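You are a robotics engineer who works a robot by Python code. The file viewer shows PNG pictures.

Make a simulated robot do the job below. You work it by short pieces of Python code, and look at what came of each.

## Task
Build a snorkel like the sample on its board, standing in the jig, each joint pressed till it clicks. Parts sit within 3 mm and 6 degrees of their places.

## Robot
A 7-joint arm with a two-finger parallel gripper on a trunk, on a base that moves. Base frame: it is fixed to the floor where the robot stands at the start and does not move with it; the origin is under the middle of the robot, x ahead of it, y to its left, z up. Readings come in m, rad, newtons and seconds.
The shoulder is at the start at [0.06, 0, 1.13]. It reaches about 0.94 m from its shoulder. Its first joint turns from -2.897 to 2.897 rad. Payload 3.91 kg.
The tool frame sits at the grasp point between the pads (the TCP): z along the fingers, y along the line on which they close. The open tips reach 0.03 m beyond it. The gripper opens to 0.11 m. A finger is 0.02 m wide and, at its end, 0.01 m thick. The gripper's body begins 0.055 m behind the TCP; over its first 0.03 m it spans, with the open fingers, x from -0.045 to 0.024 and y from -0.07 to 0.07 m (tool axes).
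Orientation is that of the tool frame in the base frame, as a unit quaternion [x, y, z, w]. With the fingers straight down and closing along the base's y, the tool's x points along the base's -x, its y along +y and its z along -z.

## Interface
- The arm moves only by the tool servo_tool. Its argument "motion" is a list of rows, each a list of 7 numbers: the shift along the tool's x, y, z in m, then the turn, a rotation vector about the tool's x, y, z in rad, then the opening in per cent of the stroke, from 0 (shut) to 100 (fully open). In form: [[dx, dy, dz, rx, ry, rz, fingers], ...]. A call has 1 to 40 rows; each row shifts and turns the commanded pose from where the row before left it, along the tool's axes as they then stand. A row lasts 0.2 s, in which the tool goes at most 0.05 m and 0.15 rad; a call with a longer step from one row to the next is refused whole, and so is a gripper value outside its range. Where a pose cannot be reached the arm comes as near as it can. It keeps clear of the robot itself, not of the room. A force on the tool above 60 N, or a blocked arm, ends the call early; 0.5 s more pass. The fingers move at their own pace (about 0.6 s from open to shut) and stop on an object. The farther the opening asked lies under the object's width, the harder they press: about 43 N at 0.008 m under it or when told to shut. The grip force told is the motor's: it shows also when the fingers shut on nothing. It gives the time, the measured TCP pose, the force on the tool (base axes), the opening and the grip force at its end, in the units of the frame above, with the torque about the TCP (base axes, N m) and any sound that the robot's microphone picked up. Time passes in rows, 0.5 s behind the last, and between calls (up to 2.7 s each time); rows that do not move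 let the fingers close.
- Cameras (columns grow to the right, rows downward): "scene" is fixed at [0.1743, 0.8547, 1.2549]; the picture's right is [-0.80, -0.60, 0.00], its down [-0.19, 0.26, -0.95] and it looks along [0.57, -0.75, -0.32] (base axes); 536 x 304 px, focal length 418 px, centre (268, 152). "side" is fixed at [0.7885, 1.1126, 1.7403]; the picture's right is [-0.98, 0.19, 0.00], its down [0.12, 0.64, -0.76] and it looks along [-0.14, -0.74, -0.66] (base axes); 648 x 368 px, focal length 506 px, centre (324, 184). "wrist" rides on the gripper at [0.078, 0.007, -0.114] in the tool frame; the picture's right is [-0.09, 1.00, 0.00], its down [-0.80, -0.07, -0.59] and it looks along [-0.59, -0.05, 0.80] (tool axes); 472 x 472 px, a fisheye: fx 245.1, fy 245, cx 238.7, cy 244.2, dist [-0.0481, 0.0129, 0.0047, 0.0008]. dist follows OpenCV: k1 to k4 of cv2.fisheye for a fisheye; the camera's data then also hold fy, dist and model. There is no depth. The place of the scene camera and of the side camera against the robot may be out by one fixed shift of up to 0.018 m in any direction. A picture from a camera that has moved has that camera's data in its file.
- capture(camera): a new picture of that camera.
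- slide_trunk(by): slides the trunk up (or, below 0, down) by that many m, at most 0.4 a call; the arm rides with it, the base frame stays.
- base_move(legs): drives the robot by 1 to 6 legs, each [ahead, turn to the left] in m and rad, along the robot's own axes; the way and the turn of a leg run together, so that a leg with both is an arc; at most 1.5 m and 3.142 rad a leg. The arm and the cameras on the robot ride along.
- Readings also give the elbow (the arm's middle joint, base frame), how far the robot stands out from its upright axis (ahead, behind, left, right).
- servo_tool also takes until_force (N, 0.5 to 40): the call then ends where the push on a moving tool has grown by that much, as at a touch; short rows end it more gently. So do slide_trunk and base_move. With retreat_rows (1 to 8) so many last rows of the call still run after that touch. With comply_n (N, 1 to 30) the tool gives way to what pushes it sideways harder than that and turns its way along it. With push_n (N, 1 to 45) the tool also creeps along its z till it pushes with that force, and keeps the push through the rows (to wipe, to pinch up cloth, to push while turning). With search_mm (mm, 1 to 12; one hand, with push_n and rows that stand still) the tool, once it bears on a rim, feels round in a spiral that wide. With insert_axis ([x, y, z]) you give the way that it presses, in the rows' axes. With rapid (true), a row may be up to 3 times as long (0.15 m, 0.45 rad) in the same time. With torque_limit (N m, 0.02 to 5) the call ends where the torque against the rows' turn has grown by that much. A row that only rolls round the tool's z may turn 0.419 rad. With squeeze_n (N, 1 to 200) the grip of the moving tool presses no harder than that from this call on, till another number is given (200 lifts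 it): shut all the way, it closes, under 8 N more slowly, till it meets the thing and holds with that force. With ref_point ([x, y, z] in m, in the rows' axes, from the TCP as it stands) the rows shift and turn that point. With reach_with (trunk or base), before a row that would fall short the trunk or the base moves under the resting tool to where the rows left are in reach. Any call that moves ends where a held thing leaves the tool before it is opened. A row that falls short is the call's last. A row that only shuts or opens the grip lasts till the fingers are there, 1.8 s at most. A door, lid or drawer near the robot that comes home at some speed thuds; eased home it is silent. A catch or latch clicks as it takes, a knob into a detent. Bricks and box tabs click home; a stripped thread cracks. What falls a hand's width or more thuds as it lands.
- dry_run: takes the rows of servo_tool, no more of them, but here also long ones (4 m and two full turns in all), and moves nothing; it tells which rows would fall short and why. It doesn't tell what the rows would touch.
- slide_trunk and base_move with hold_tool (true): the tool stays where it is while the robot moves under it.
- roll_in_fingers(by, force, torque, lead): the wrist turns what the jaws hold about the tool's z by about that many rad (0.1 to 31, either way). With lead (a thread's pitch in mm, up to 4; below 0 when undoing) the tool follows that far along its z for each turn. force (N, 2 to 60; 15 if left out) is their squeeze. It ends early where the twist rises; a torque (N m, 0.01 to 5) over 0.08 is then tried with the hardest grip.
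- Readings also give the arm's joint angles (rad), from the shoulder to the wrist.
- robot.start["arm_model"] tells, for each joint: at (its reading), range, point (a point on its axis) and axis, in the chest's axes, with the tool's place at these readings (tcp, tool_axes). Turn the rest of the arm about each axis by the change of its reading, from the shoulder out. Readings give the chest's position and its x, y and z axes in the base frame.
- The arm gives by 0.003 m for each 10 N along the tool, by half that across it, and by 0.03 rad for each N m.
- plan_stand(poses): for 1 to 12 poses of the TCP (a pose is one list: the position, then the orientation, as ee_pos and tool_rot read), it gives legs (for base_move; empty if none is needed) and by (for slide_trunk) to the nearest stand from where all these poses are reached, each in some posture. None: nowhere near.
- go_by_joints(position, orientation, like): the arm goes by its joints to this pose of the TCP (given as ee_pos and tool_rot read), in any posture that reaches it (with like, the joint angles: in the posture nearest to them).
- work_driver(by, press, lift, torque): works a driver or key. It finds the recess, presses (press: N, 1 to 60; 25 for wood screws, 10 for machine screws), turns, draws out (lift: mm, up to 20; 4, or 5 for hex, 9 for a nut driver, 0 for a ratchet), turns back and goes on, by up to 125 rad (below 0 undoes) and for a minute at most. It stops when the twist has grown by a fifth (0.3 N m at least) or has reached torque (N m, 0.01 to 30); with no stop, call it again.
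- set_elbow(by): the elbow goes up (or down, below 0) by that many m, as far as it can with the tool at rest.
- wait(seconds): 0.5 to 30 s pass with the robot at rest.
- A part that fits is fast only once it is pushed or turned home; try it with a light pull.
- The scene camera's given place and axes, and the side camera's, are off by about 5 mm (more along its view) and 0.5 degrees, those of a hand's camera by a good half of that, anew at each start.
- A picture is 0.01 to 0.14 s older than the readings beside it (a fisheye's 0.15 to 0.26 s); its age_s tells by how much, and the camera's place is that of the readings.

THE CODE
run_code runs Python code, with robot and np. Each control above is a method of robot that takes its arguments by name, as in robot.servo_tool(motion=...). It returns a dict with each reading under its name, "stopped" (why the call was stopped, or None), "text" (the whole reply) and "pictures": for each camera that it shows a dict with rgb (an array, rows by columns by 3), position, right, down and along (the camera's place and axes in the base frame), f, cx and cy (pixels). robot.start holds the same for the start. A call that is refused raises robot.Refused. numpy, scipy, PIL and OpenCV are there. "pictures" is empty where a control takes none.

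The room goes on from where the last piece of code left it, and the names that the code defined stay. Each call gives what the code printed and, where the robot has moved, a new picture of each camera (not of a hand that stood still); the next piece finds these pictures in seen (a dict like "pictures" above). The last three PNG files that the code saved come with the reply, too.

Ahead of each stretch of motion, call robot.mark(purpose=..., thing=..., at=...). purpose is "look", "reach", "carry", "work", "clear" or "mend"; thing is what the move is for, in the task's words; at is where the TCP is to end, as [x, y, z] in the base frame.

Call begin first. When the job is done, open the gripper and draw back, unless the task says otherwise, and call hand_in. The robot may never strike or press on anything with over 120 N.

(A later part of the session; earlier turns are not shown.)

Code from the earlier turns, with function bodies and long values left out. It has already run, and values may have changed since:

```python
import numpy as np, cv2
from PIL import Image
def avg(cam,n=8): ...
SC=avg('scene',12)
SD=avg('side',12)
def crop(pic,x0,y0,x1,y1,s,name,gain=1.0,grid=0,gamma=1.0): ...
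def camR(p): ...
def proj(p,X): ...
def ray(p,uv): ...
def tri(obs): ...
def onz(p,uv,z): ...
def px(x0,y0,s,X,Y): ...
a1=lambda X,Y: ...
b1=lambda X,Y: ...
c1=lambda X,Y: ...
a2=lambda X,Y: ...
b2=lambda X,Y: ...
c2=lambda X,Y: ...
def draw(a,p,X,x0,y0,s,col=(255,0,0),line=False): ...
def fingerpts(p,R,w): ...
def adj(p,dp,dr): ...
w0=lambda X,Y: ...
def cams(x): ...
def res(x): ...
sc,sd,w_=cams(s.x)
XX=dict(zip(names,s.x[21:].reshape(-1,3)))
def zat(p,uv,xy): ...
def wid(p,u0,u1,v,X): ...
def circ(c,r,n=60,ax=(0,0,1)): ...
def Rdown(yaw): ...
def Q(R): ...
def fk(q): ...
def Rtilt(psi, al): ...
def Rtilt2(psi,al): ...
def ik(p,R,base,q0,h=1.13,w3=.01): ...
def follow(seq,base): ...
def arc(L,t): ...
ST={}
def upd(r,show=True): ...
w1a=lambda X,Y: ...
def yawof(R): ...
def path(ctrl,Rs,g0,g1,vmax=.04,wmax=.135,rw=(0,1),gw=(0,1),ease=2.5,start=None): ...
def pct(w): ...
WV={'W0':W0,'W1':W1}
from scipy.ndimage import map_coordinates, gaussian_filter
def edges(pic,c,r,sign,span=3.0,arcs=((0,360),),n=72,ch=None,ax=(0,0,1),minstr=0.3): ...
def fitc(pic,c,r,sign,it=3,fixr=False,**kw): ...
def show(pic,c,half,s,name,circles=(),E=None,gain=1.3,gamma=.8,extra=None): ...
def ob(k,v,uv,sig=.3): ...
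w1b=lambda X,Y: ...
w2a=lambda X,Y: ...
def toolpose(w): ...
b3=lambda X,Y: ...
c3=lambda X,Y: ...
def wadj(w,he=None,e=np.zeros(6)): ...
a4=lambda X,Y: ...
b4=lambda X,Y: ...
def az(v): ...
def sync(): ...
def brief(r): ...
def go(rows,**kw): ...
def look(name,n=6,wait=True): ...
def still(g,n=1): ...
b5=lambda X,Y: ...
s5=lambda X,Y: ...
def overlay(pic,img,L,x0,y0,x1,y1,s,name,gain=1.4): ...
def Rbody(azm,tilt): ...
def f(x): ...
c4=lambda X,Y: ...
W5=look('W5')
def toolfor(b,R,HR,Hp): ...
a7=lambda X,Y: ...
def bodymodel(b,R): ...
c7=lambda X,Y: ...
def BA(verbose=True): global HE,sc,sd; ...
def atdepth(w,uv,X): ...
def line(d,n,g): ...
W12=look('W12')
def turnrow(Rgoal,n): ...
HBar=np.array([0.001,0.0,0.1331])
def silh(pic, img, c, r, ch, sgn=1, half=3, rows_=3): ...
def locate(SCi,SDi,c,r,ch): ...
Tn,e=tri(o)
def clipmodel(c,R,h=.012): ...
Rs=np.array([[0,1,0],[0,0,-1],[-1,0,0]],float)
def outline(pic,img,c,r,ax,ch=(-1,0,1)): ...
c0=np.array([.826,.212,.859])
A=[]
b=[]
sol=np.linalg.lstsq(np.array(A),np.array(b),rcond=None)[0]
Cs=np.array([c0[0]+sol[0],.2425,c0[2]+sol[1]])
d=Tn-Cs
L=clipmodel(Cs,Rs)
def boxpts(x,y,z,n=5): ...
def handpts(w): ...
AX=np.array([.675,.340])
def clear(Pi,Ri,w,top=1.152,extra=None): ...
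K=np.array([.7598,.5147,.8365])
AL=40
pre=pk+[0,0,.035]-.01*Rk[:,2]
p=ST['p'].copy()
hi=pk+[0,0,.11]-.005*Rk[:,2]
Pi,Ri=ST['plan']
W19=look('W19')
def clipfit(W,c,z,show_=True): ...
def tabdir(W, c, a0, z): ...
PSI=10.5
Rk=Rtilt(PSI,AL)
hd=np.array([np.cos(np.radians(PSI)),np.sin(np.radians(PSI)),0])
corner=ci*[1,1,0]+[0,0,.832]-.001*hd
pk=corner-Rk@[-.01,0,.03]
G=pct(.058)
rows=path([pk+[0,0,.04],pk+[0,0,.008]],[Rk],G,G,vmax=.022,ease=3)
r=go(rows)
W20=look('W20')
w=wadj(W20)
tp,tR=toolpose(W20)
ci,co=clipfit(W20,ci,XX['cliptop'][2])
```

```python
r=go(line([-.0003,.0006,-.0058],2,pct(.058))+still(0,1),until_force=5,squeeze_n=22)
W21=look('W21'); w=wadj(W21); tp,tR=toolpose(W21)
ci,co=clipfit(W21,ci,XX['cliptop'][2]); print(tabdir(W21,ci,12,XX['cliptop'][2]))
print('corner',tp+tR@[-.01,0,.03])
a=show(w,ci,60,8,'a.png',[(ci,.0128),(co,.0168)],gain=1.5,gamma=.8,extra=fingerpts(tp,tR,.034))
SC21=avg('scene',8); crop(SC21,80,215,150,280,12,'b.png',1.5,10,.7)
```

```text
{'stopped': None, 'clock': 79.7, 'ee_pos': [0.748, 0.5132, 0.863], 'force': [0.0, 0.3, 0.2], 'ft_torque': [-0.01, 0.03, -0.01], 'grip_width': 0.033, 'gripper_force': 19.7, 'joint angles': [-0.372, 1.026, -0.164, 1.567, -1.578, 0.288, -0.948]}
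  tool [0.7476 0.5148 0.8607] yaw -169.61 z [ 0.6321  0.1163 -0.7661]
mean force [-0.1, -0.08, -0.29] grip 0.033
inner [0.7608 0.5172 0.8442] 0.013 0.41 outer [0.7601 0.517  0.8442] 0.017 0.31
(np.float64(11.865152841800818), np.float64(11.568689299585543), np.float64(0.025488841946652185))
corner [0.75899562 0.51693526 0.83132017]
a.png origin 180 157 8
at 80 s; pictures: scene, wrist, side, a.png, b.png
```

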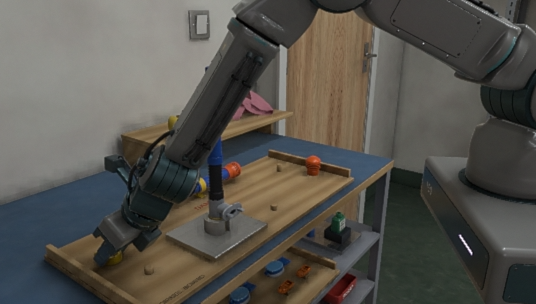

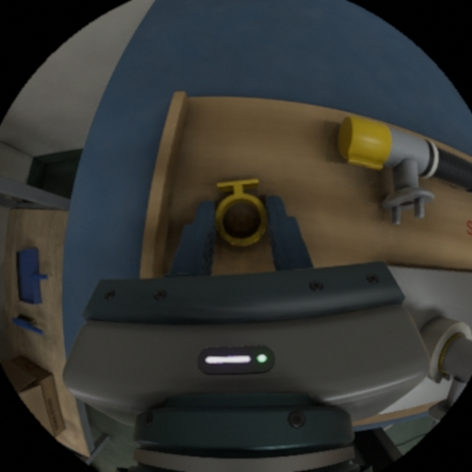

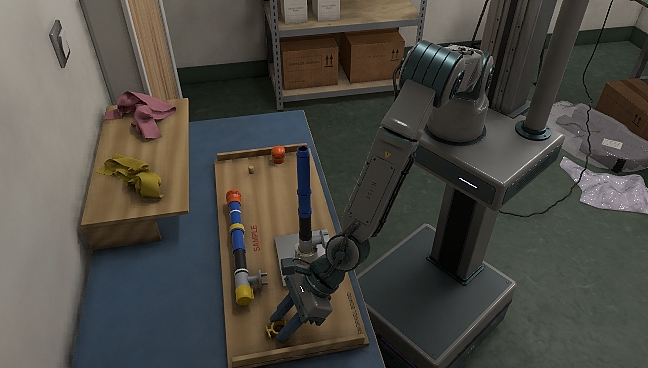

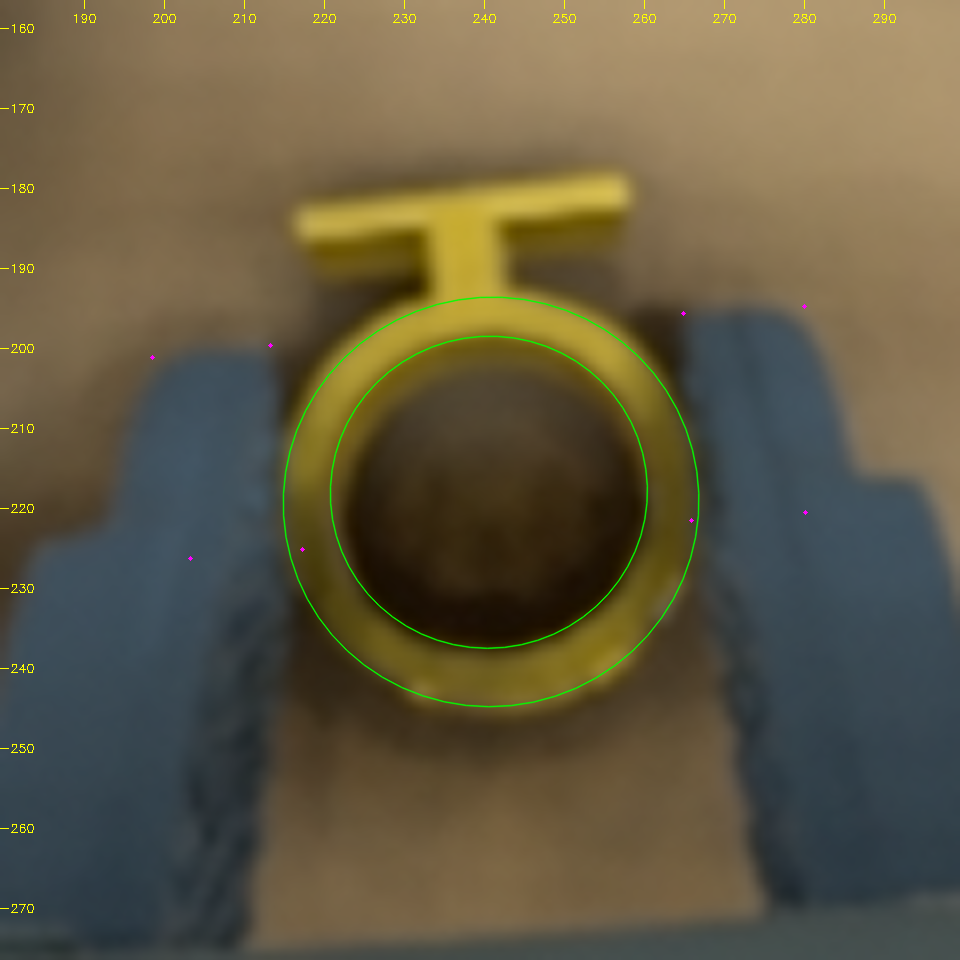

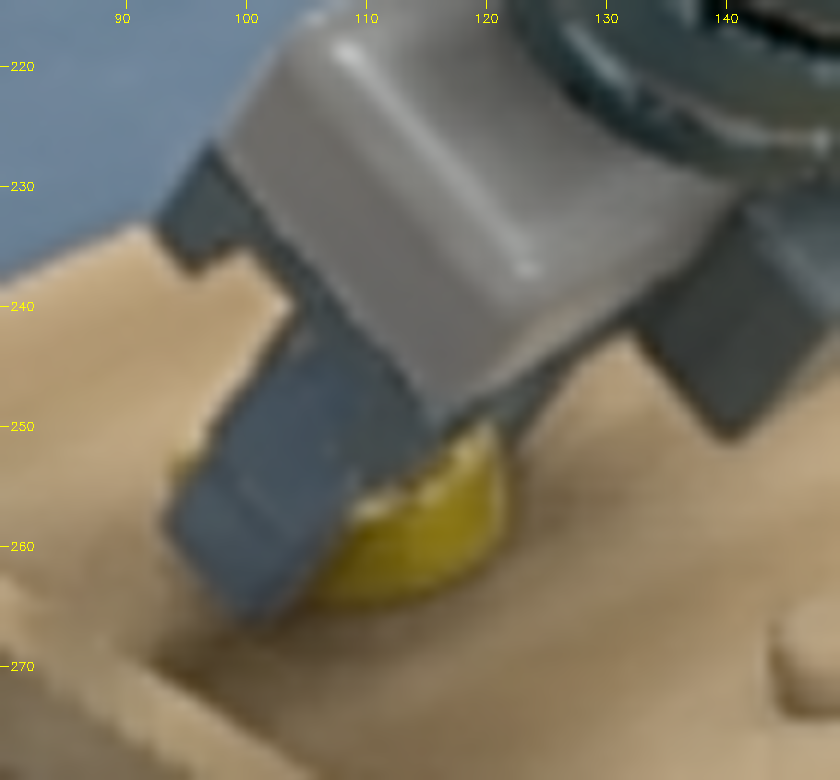

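```python
tp,tR=toolpose(W21)
HK_R=tR.T@Rbody(11.8,0); HK_p=tR.T@(co-tp)   # ring's top centre
print(HK_p,HK_R[:,2])
# stack's axis now, and the mouthpiece's direction
SD21=avg('side',10); SC21=avg('scene',10)
w=wadj(W12); a12=lambda X,Y:px(185,123,9,X,Y)
f1=onz(w,a12(458,25),.893); f2=onz(w,a12(878,212),.893); print('mouth az W12',az(f2-f1)+90)
pk2,Rk2=toolfor([0.6752,0.340,1.178],Rbody(-90,0),HK_R,HK_p); print(pk2)
sync(); p=ST['p'].copy()
rows=path([p+[0,0,.10],[0.72,0.50,1.20],pk2+[0,.03,.045],pk2],[Rk2],0,0,rw=(.12,.9),vmax=.035,wmax=.13,ease=3)
Pi,Ri=ST['plan']; ex=np.vstack(clipmodel(HK_p-HK_R[:,2]*.0065,HK_R,.013)); print(len(rows),clear(Pi,Ri,.033,extra=ex))
dn=[[*(Rk2.T@np.array([0,0,-.012])),0,0,0,0]]*10
print(robot.dry_run(motion=rows+[[float(v) for v in x] for x in dn])['text'])
print(clear([pk2-[0,0,z] for z in np.arange(0,.125,.02)],[Rk2]*7,.033),clear([pk2-[0,0,.122]],[Rk2],.055))
```

```text
[-0.00089743  0.00012772  0.02087116] [ 6.42677763e-01 -5.08643870e-04 -7.66136433e-01]
mouth az W12 180.89626709179544
[0.67562942 0.35271919 1.19456698]
22 [(68, 1), (68, 7), (68, 24), (68, 52), (74, 84), (81, 112), (87, 138), (90, 162), (91, 185), (93, 206), (98, 227), (104, 248), (114, 268), (115, 288), (107, 308), (95, 327), (81, 345), (66, 358), (52, 365), (42, 364), (30, 352), (18, 340), (14, 335)]
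every row is in reach
[(14, 335), (4, 315), (4, 295), (4, 275), (4, 255), (4, 235), (4, 215)] [(15, 213)]
at 80 s; pictures: scene, wrist, side
```

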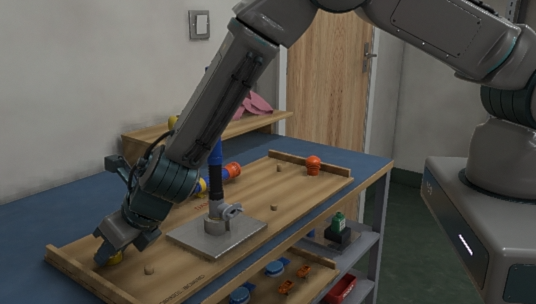

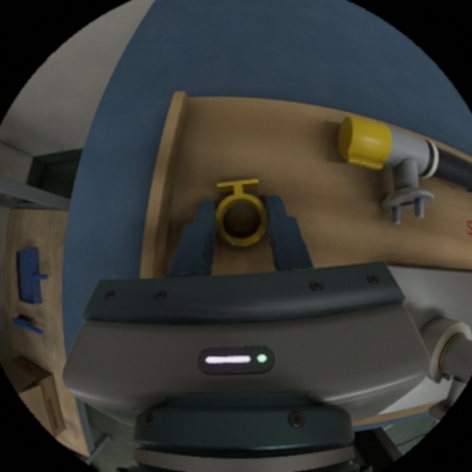

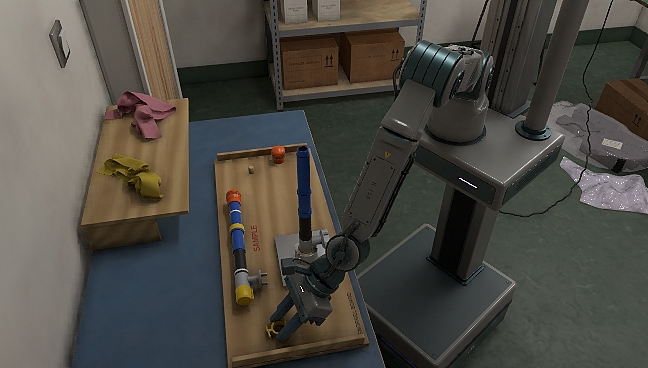

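```python
robot.mark(purpose='carry',thing='snorkel yellow clip',at=(pk2-[0,0,.122]).tolist())
r=go(rows); print(r['elbow'])
W22=look('W22'); w=wadj(W22); tp,tR=toolpose(W22)
kt=tp+tR@HK_p; print('ring top',kt,tR@HK_R[:,2])
BT=np.array([.6752,.340,1.151])
a=show(w,kt,60,8,'a.png',[(kt,.0128),(kt,.017),(BT,.008)],gain=1.2,gamma=.8)
crop(W22,180,158,300,278,8,'b.png',1.2,10,.8)
SC22=avg('scene',8); SD22=avg('side',8)
Image.fromarray(np.hstack([crop(SC22,175,25,245,105,9,None,1.3,10,.8),crop(SD22,270,105,340,185,9,None,1.3,10,.8)])).save('c.png')
```

```text
{'stopped': None, 'clock': 85.1, 'ee_pos': [0.6747, 0.3516, 1.1948], 'force': [0.0, -0.3, 0.2], 'ft_torque': [-0.02, 0.01, 0.0], 'grip_width': 0.033, 'gripper_force': 19.8, 'joint angles': [-0.229, 0.621, -0.084, 1.244, -0.464, 1.758, -0.815]}
  tool [0.6737 0.3524 1.1946] yaw 88.31 z [-0.0107 -0.6459 -0.7634]
[0.4134, 0.259, 1.4172]
mean force [0.32, -0.16, 0.47] grip 0.033
ring top [0.67320503 0.33957172 1.17821628] [-0.00567162  0.00443803  0.99997407]
a.png origin 180 158 8
at 86 s; pictures: scene, wrist, side, a.png, b.png, c.png
```

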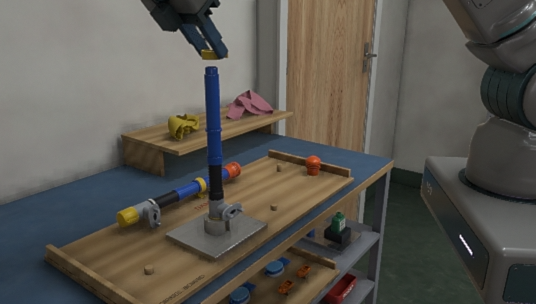

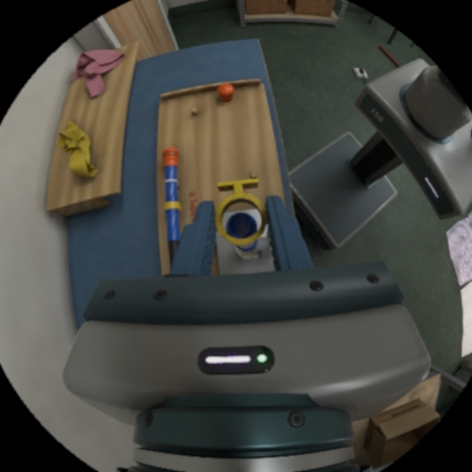

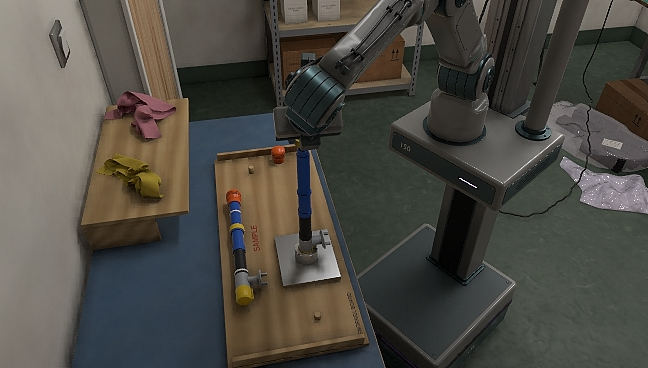

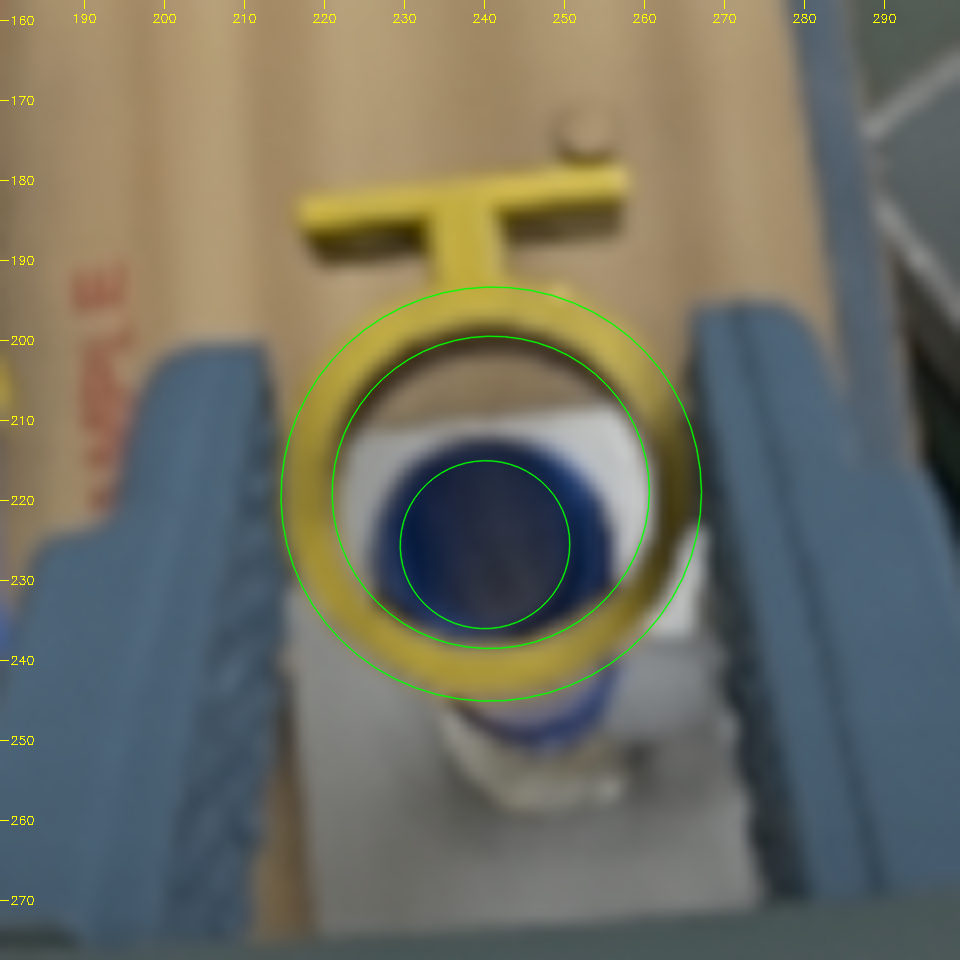

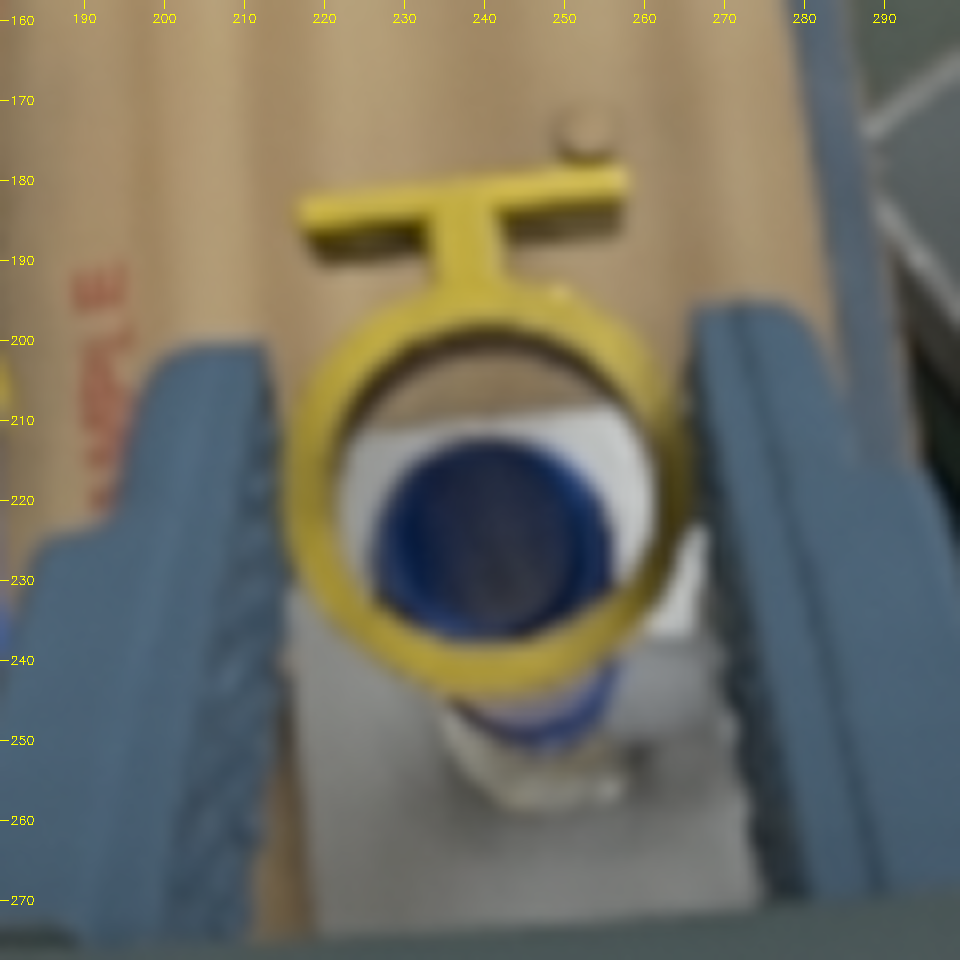

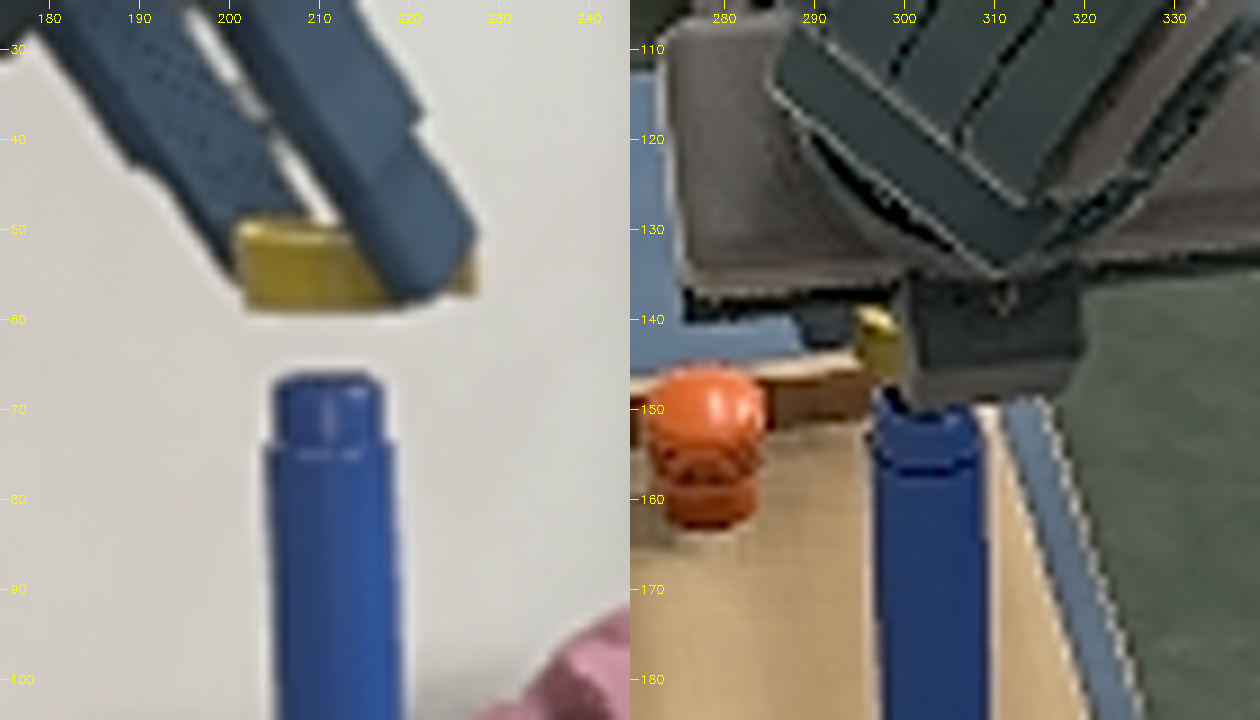

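```python
ki,ri,E,s1=fitc(w,kt,.013,1,span=2,ch=(1,1,-1.5),arcs=((200,340),(50,130)),it=2); print('ring in',ki,ri,s1)
ko,ro,E,s1=fitc(w,kt,.017,-1,span=2,ch=(1,1,-1.5),arcs=((290,250+360),),it=2); print('ring out',ko,ro,s1)
b1_,rb,E,s1=fitc(w,BT+[-.001,.0005,0],.0105,1,span=2.5,ch=(1,1,0),arcs=((215,325),),it=3,fixr=True); print('spigot',b1_,rb,s1)
b2_,rb,E2,s1=fitc(w,b1_-[0,0,.012],.0123,1,span=2.5,ch=(1,1,0),arcs=((160,200),(340,380)),it=3,fixr=True); print('shoulder',b2_,rb,s1)
for z,r_ in((1.145,.0105),(1.12,.0125),(1.07,.0125),(1.01,.0125)): print(z,locate(SC22,SD22,[.675,.340,z],r_,(1,.5,0)))
print('clip scene',silh(sc,SC22,kt-[0,0,.009],.017,(0,0,1)))
a=show(w,kt,35,14,'a.png',[(b1_,.0105),(b2_,.0123)],gain=2.2,gamma=.7)
```

```text
ring in [0.67327107 0.33898219 1.17821628] 0.013198733799878784 0.0674169976506613
ring out [0.67317033 0.33911037 1.17821628] 0.01692980457782469 0.3441357201955635
spigot [0.67472891 0.3402381  1.151     ] 0.0105 0.1592250697424487
shoulder [0.67504753 0.33960967 1.139     ] 0.0123 0.11685805826717612
1.145 (array([0.6754, 0.3401]), array([-0.0004, -0.0004]), array([0.0106, 0.0111]))
1.12 (array([0.6752, 0.3404]), array([-0.0004, -0.0001]), array([0.0121, 0.0125]))
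1.07 (array([0.6755, 0.3404]), array([-0.0006, -0.0005]), array([0.012 , 0.0122]))
1.01 (array([0.6755, 0.3409]), array([-0.001 , -0.0004]), array([0.0113, 0.0126]))
clip scene (np.float64(-0.0026210170566074555), np.float64(0.017426934468864102), array([-0.70838405, -0.7058272 ,  0.        ]))
a.png origin 205 183 14
at 86 s; pictures: a.png
```

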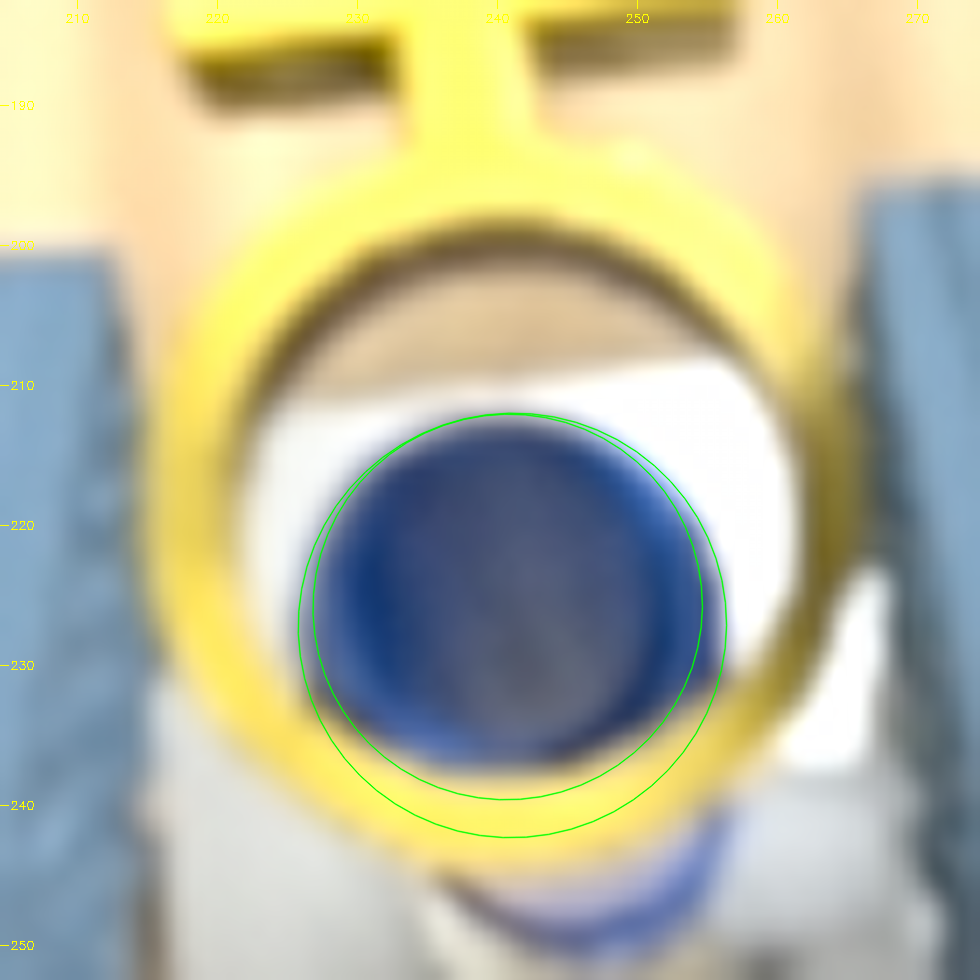

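```python
HK_p=tR.T@((ki+ko)/2-tp)
def meas_ring(name,zt=1.151):
    W=look(name); w=wadj(W); tp,tR=toolpose(W); kt=tp+tR@HK_p
    print('ring top',np.round(kt,4),'axis',np.round(tR@HK_R[:,2],4),'tab',round(az(tR@HK_R[:,0]),1))
    return W,w,kt
pk3,Rk3=toolfor([kt[0]+.0010,kt[1]+.0001,1.1565],Rbody(-89.5,0),HK_R,HK_p)
sync()
rows=path([pk3],[Rk3],0,0,vmax=.006,ease=1.5)
r=go(rows,until_force=4)
W23,w,kt=meas_ring('W23')
b1_,rb,E,s1=fitc(w,BT,.008,1,span=2.5,ch=(0,0,1),it=3); print('bore',b1_,rb,s1)
a=show(w,kt,35,14,'a.png',[(kt,.0132),(b1_,rb)],gain=2.2,gamma=.7)
crop(W23,205,183,275,253,14,'b.png',2,10,.7)
SC23=avg('scene',8); crop(SC23,185,40,240,100,14,'c.png',1.3,10,.8)
```

```text
{'stopped': None, 'clock': 87.3, 'ee_pos': [0.6752, 0.3545, 1.1764], 'force': [-0.2, 0.3, 0.5], 'ft_torque': [0.0, 0.01, -0.04], 'grip_width': 0.033, 'gripper_force': 19.6, 'joint angles': [-0.227, 0.637, -0.079, 1.271, -0.459, 1.717, -0.805]}
  tool [0.6754 0.3546 1.1753] yaw 89.19 z [-0.0077 -0.6404 -0.768 ]
mean force [-0.01, -0.13, 0.33] grip 0.033
ring top [0.675  0.3414 1.159 ] axis [-8.e-04 -3.e-03  1.e+00] tab -89.4
bore [0.6754683  0.34007296 1.151     ] 0.008012776896986519 0.21591406080195932
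a.png origin 205 182 14
at 88 s; pictures: scene, wrist, side, a.png, b.png, c.png
```

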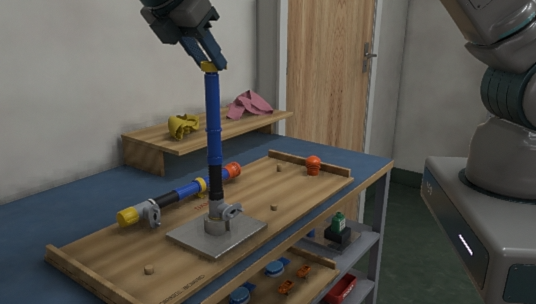

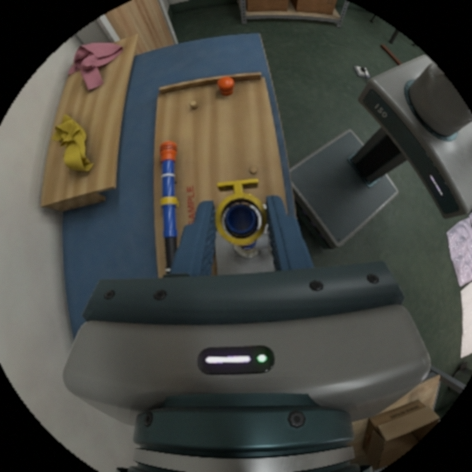

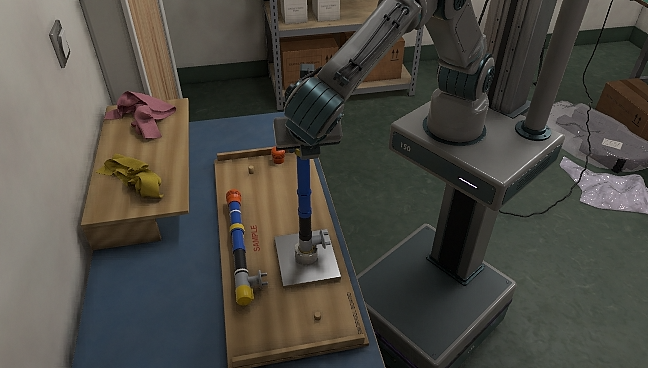

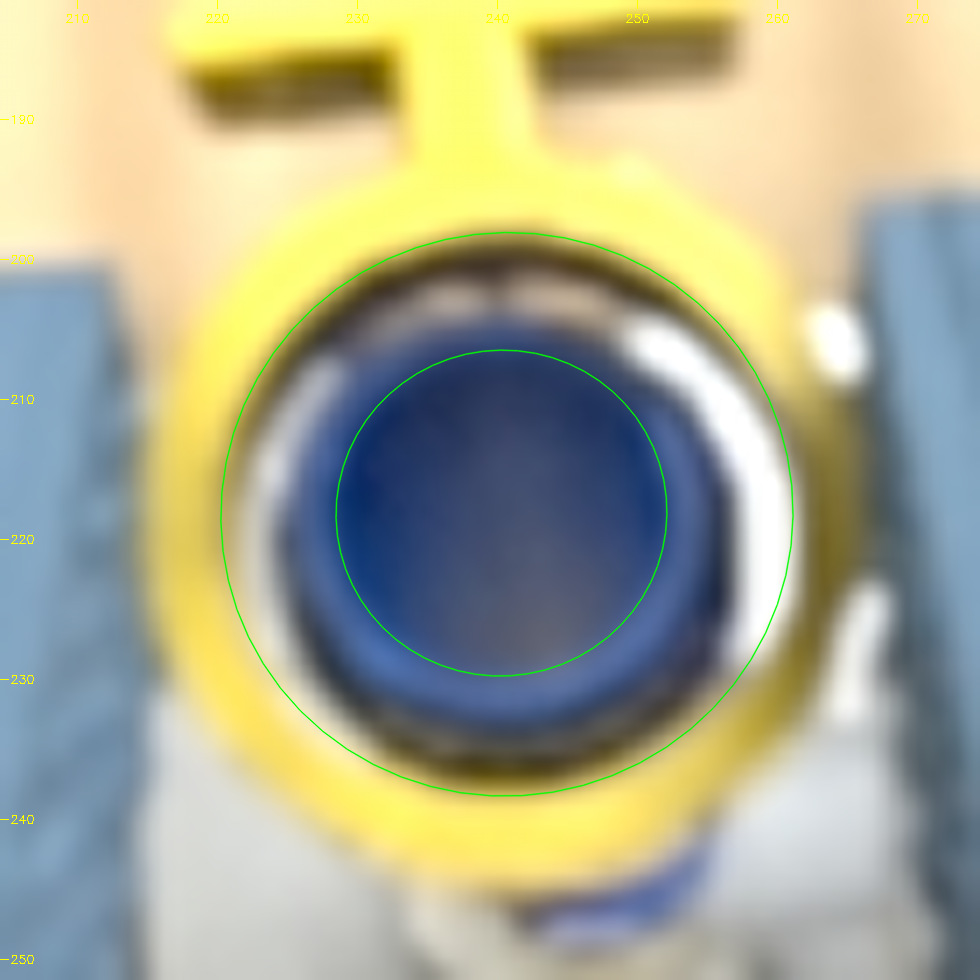

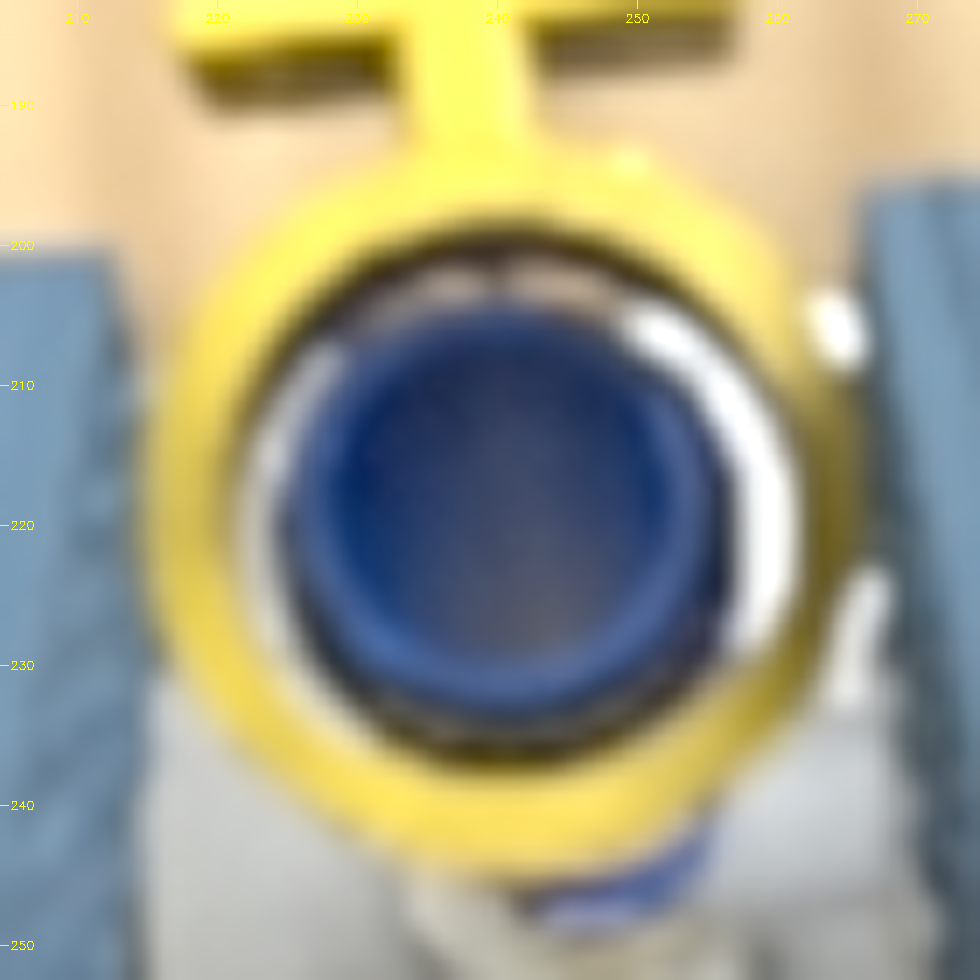

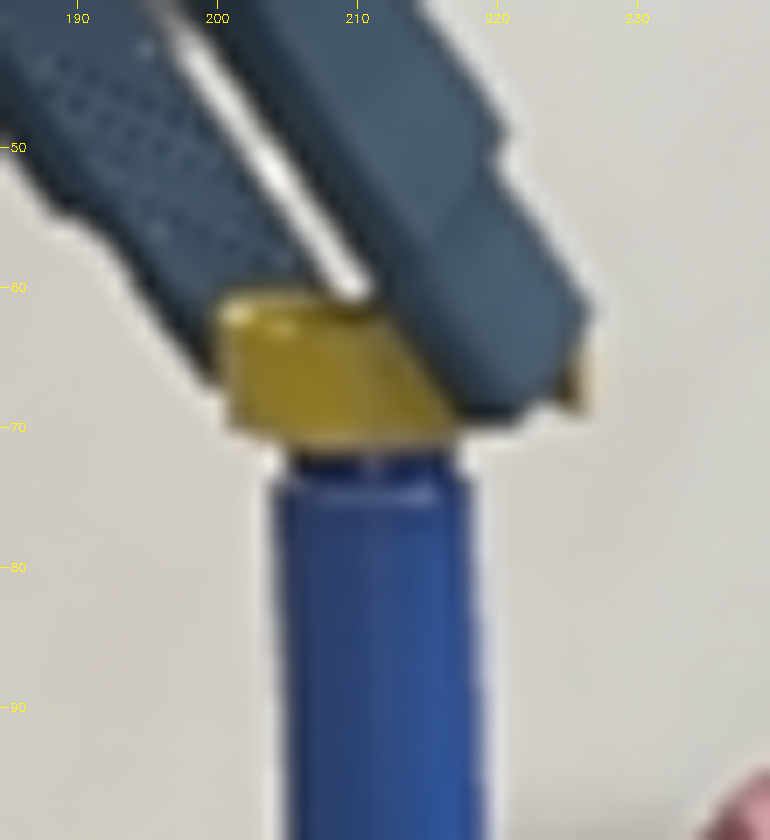

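```python
robot.mark(purpose='work',thing='snorkel yellow clip',at=(ST['p']-[0,0,.102]).tolist())
rows=line([.0004,-.0010,-.003],1,0)+line([0,0,-.106],21,0)
r=go(rows,until_force=6,comply_n=3)
W24,w,kt=meas_ring('W24')
SC24=avg('scene',8); SD24=avg('side',8)
Image.fromarray(np.hstack([crop(SC24,180,90,245,170,9,None,1.3,10,.8),crop(SD24,270,140,340,220,9,None,1.3,10,.8)])).save('c.png')
crop(W24,185,165,295,275,8,'b.png',1.5,10,.7)
```

```text
{'stopped': "stopped in row 22: the force on the tool changed by as much as was asked; the commanded pose now lies on the row's line, as far along as the tool got", 'clock': 92.7, 'ee_pos': [0.6743, 0.3517, 1.0748], 'force': [0.2, 0.2, 0.6], 'ft_torque': [0.0, -0.01, 0.01], 'grip_width': 0.033, 'gripper_force': 19.3, 'joint angles': [-0.223, 0.731, -0.072, 1.405, -0.45, 1.511, -0.698]}
  >> stopped in row 22: the force on the tool changed by as much as was asked; the commanded pose now lies on the row's line, as far along as the tool got
  tool [0.6753 0.3526 1.0729] yaw 89.11 z [-0.0086 -0.6398 -0.7685]
mean force [0.15, -0.33, 0.92] grip 0.033
ring top [0.6753 0.3395 1.0563] axis [-6.0e-04 -3.6e-03  1.0e+00] tab -89.5
at 93 s; pictures: scene, wrist, side, c.png, b.png
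```

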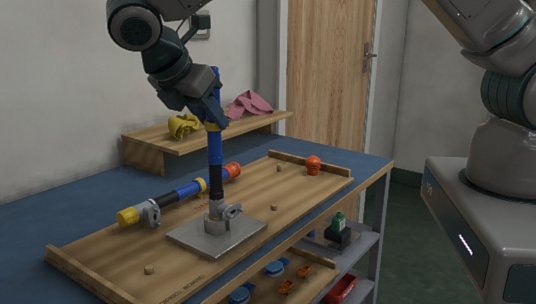

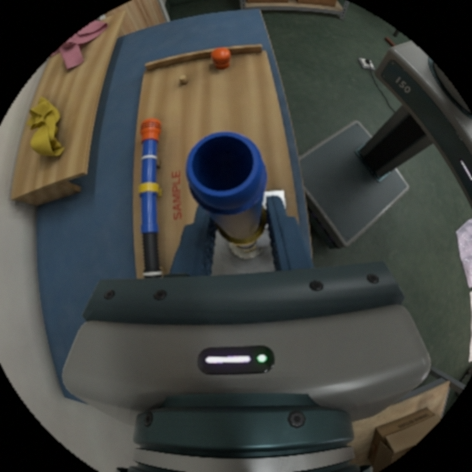

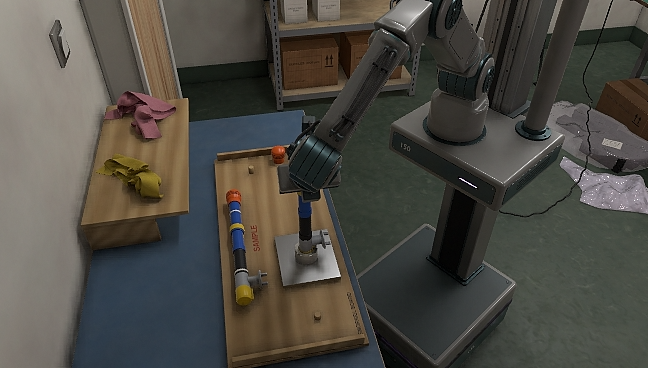

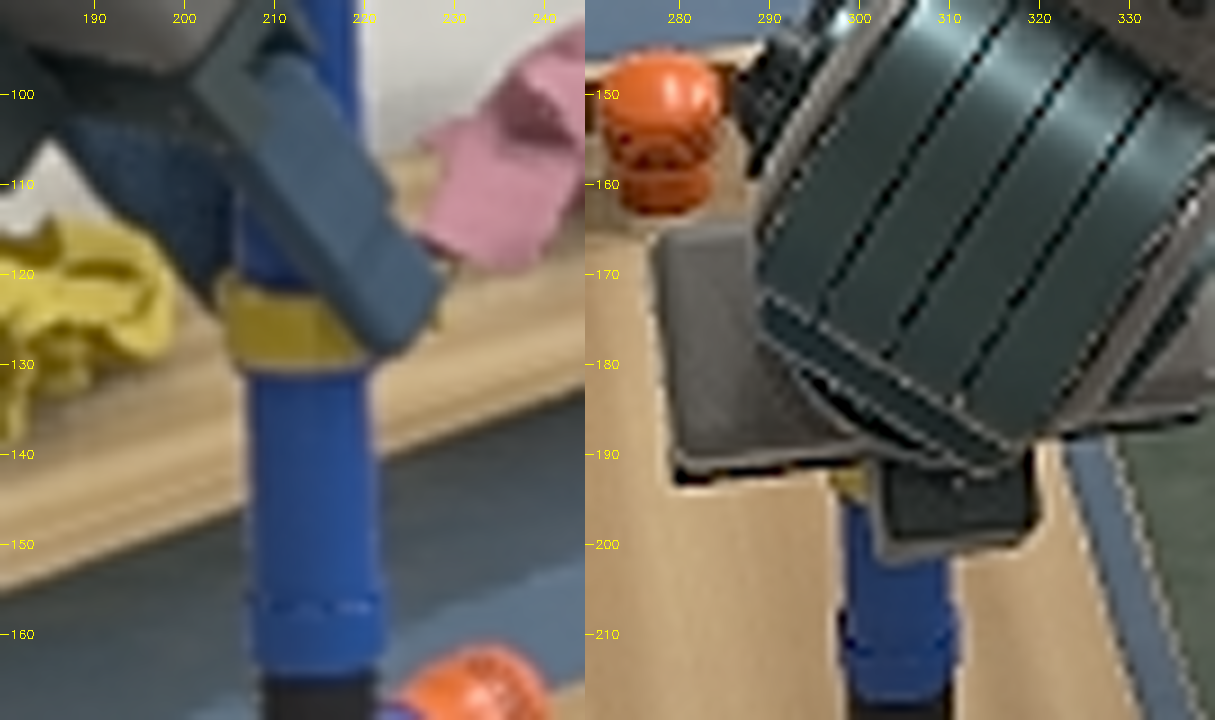

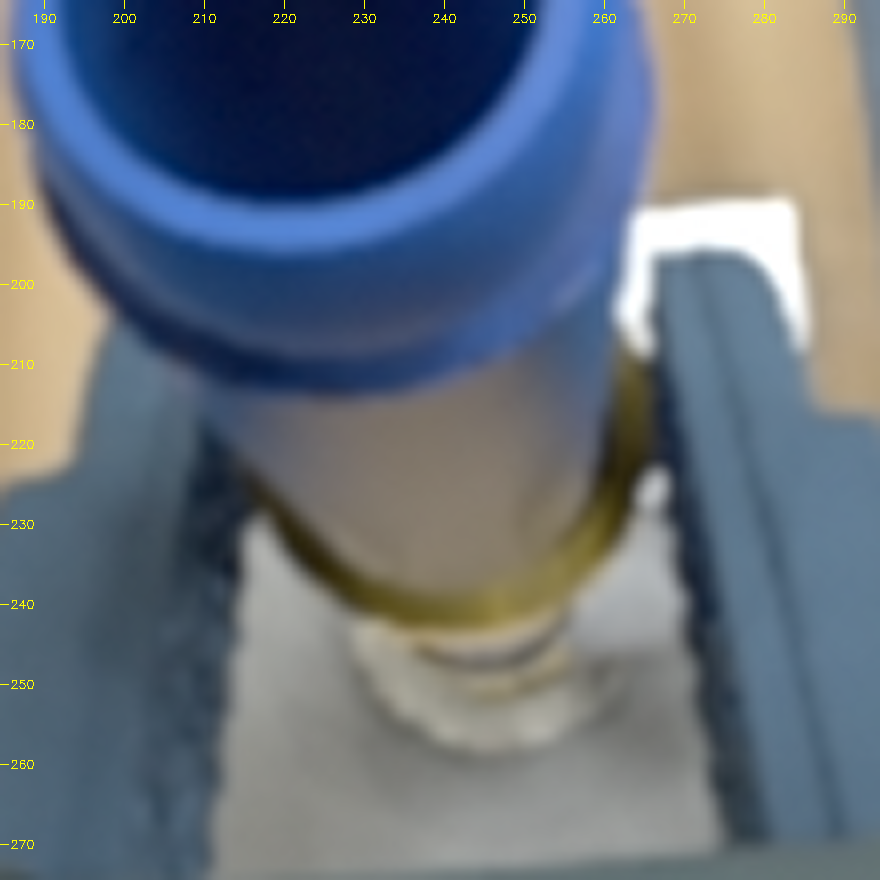

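```python
r=go(line([0,0,-.010],5,0),until_force=16,squeeze_n=35)
W25,w,kt=meas_ring('W25')
SC25=avg('scene',8)
Image.fromarray(np.hstack([crop(SC24,190,100,240,170,12,None,1.3,10,.8),crop(SC25,190,100,240,170,12,None,1.3,10,.8)])).save('c.png')
```

```text
{'stopped': "stopped in row 5: the force on the tool changed by as much as was asked; the commanded pose now lies on the row's line, as far along as the tool got", 'clock': 94.9, 'ee_pos': [0.674, 0.3527, 1.0743], 'force': [0.8, 1.3, 2.7], 'ft_torque': [-0.05, -0.03, 0.03], 'grip_width': 0.0326, 'gripper_force': 33.1, 'joint angles': [-0.223, 0.733, -0.072, 1.403, -0.452, 1.511, -0.698]}
  >> stopped in row 5: the force on the tool changed by as much as was asked; the commanded pose now lies on the row's line, as far along as the tool got
  tool [0.6764 0.3531 1.0736] yaw 89.21 z [-0.0089 -0.6407 -0.7678]
mean force [0.48, 0.4, 1.9] grip 0.0326
ring top [0.676  0.3398 1.057 ] axis [ 9.0e-04 -2.8e-03  1.0e+00] tab -89.4
at 95 s; pictures: scene, wrist, side, c.png
```

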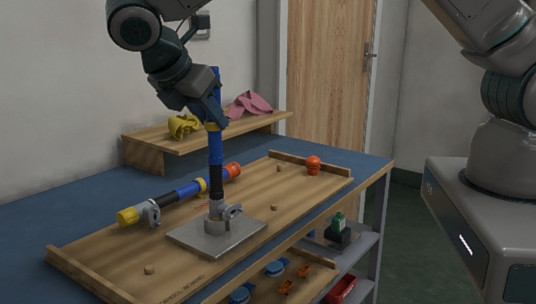

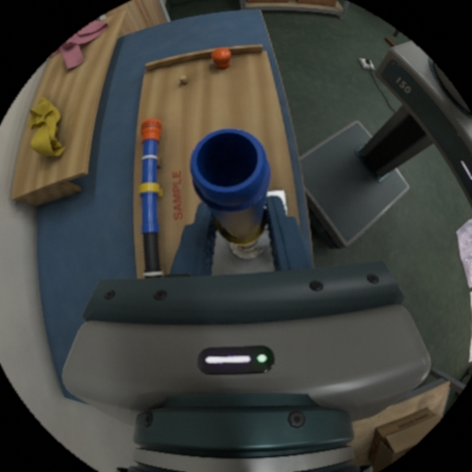

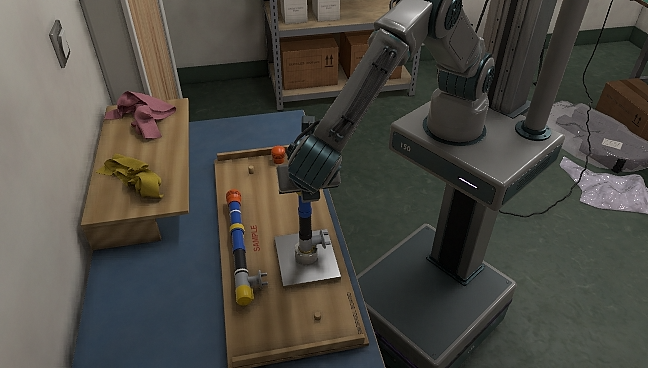

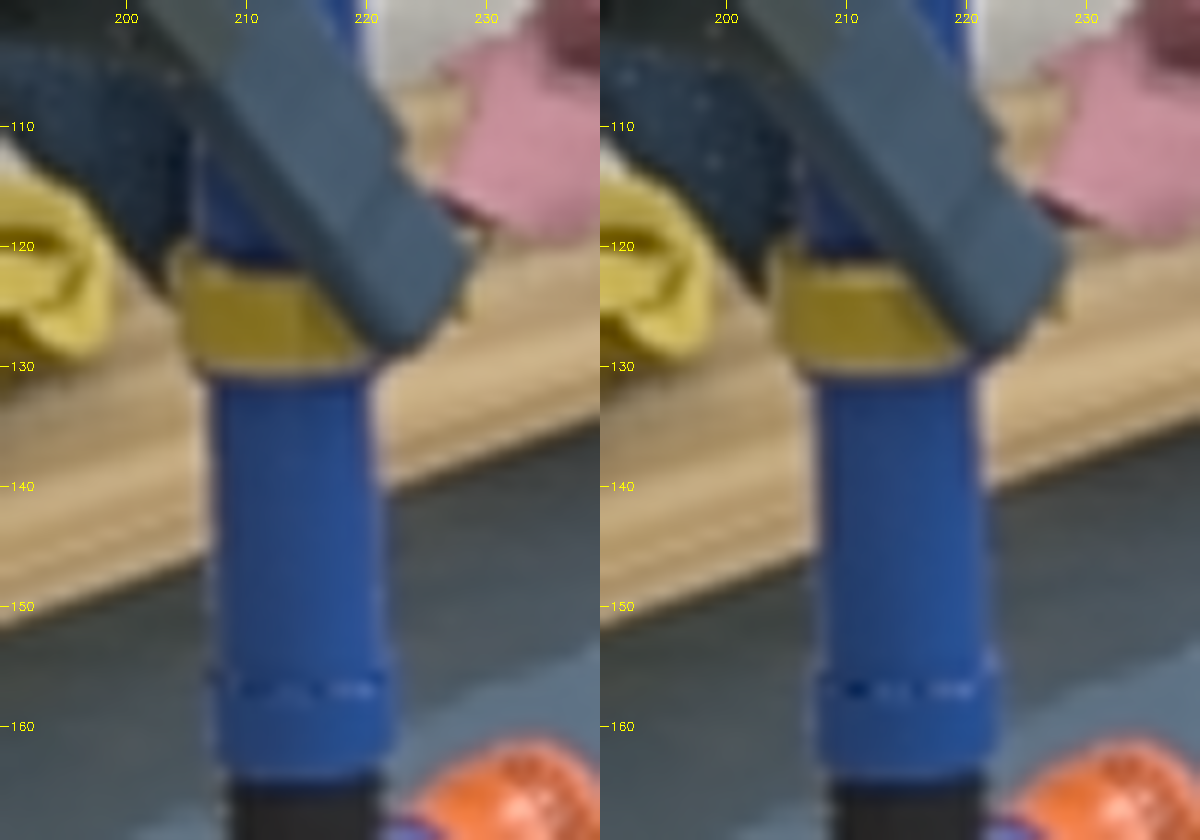

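```python
r=go(line([0,0,.006],3,0),until_force=5)
W26,w,kt=meas_ring('W26')
SC26=avg('scene',8)
Image.fromarray(np.hstack([crop(SC25,190,105,250,240,8,None,1.3,10,.8),crop(SC26,190,105,250,240,8,None,1.3,10,.8)])).save('c.png')
```

```text
{'stopped': None, 'clock': 96.5, 'ee_pos': [0.6758, 0.3506, 1.0792], 'force': [0.1, -0.4, -0.4], 'ft_torque': [-0.03, 0.01, 0.02], 'grip_width': 0.0326, 'gripper_force': 33.3, 'joint angles': [-0.222, 0.726, -0.072, 1.405, -0.452, 1.518, -0.703]}
  tool [0.6745 0.3513 1.0783] yaw 89.16 z [-0.0089 -0.6419 -0.7668]
mean force [-0.03, 0.02, -0.16] grip 0.0326
ring top [0.6743 0.3382 1.0618] axis [-0.e+00 -9.e-04  1.e+00] tab -89.4
at 97 s; pictures: scene, wrist, side, c.png
```

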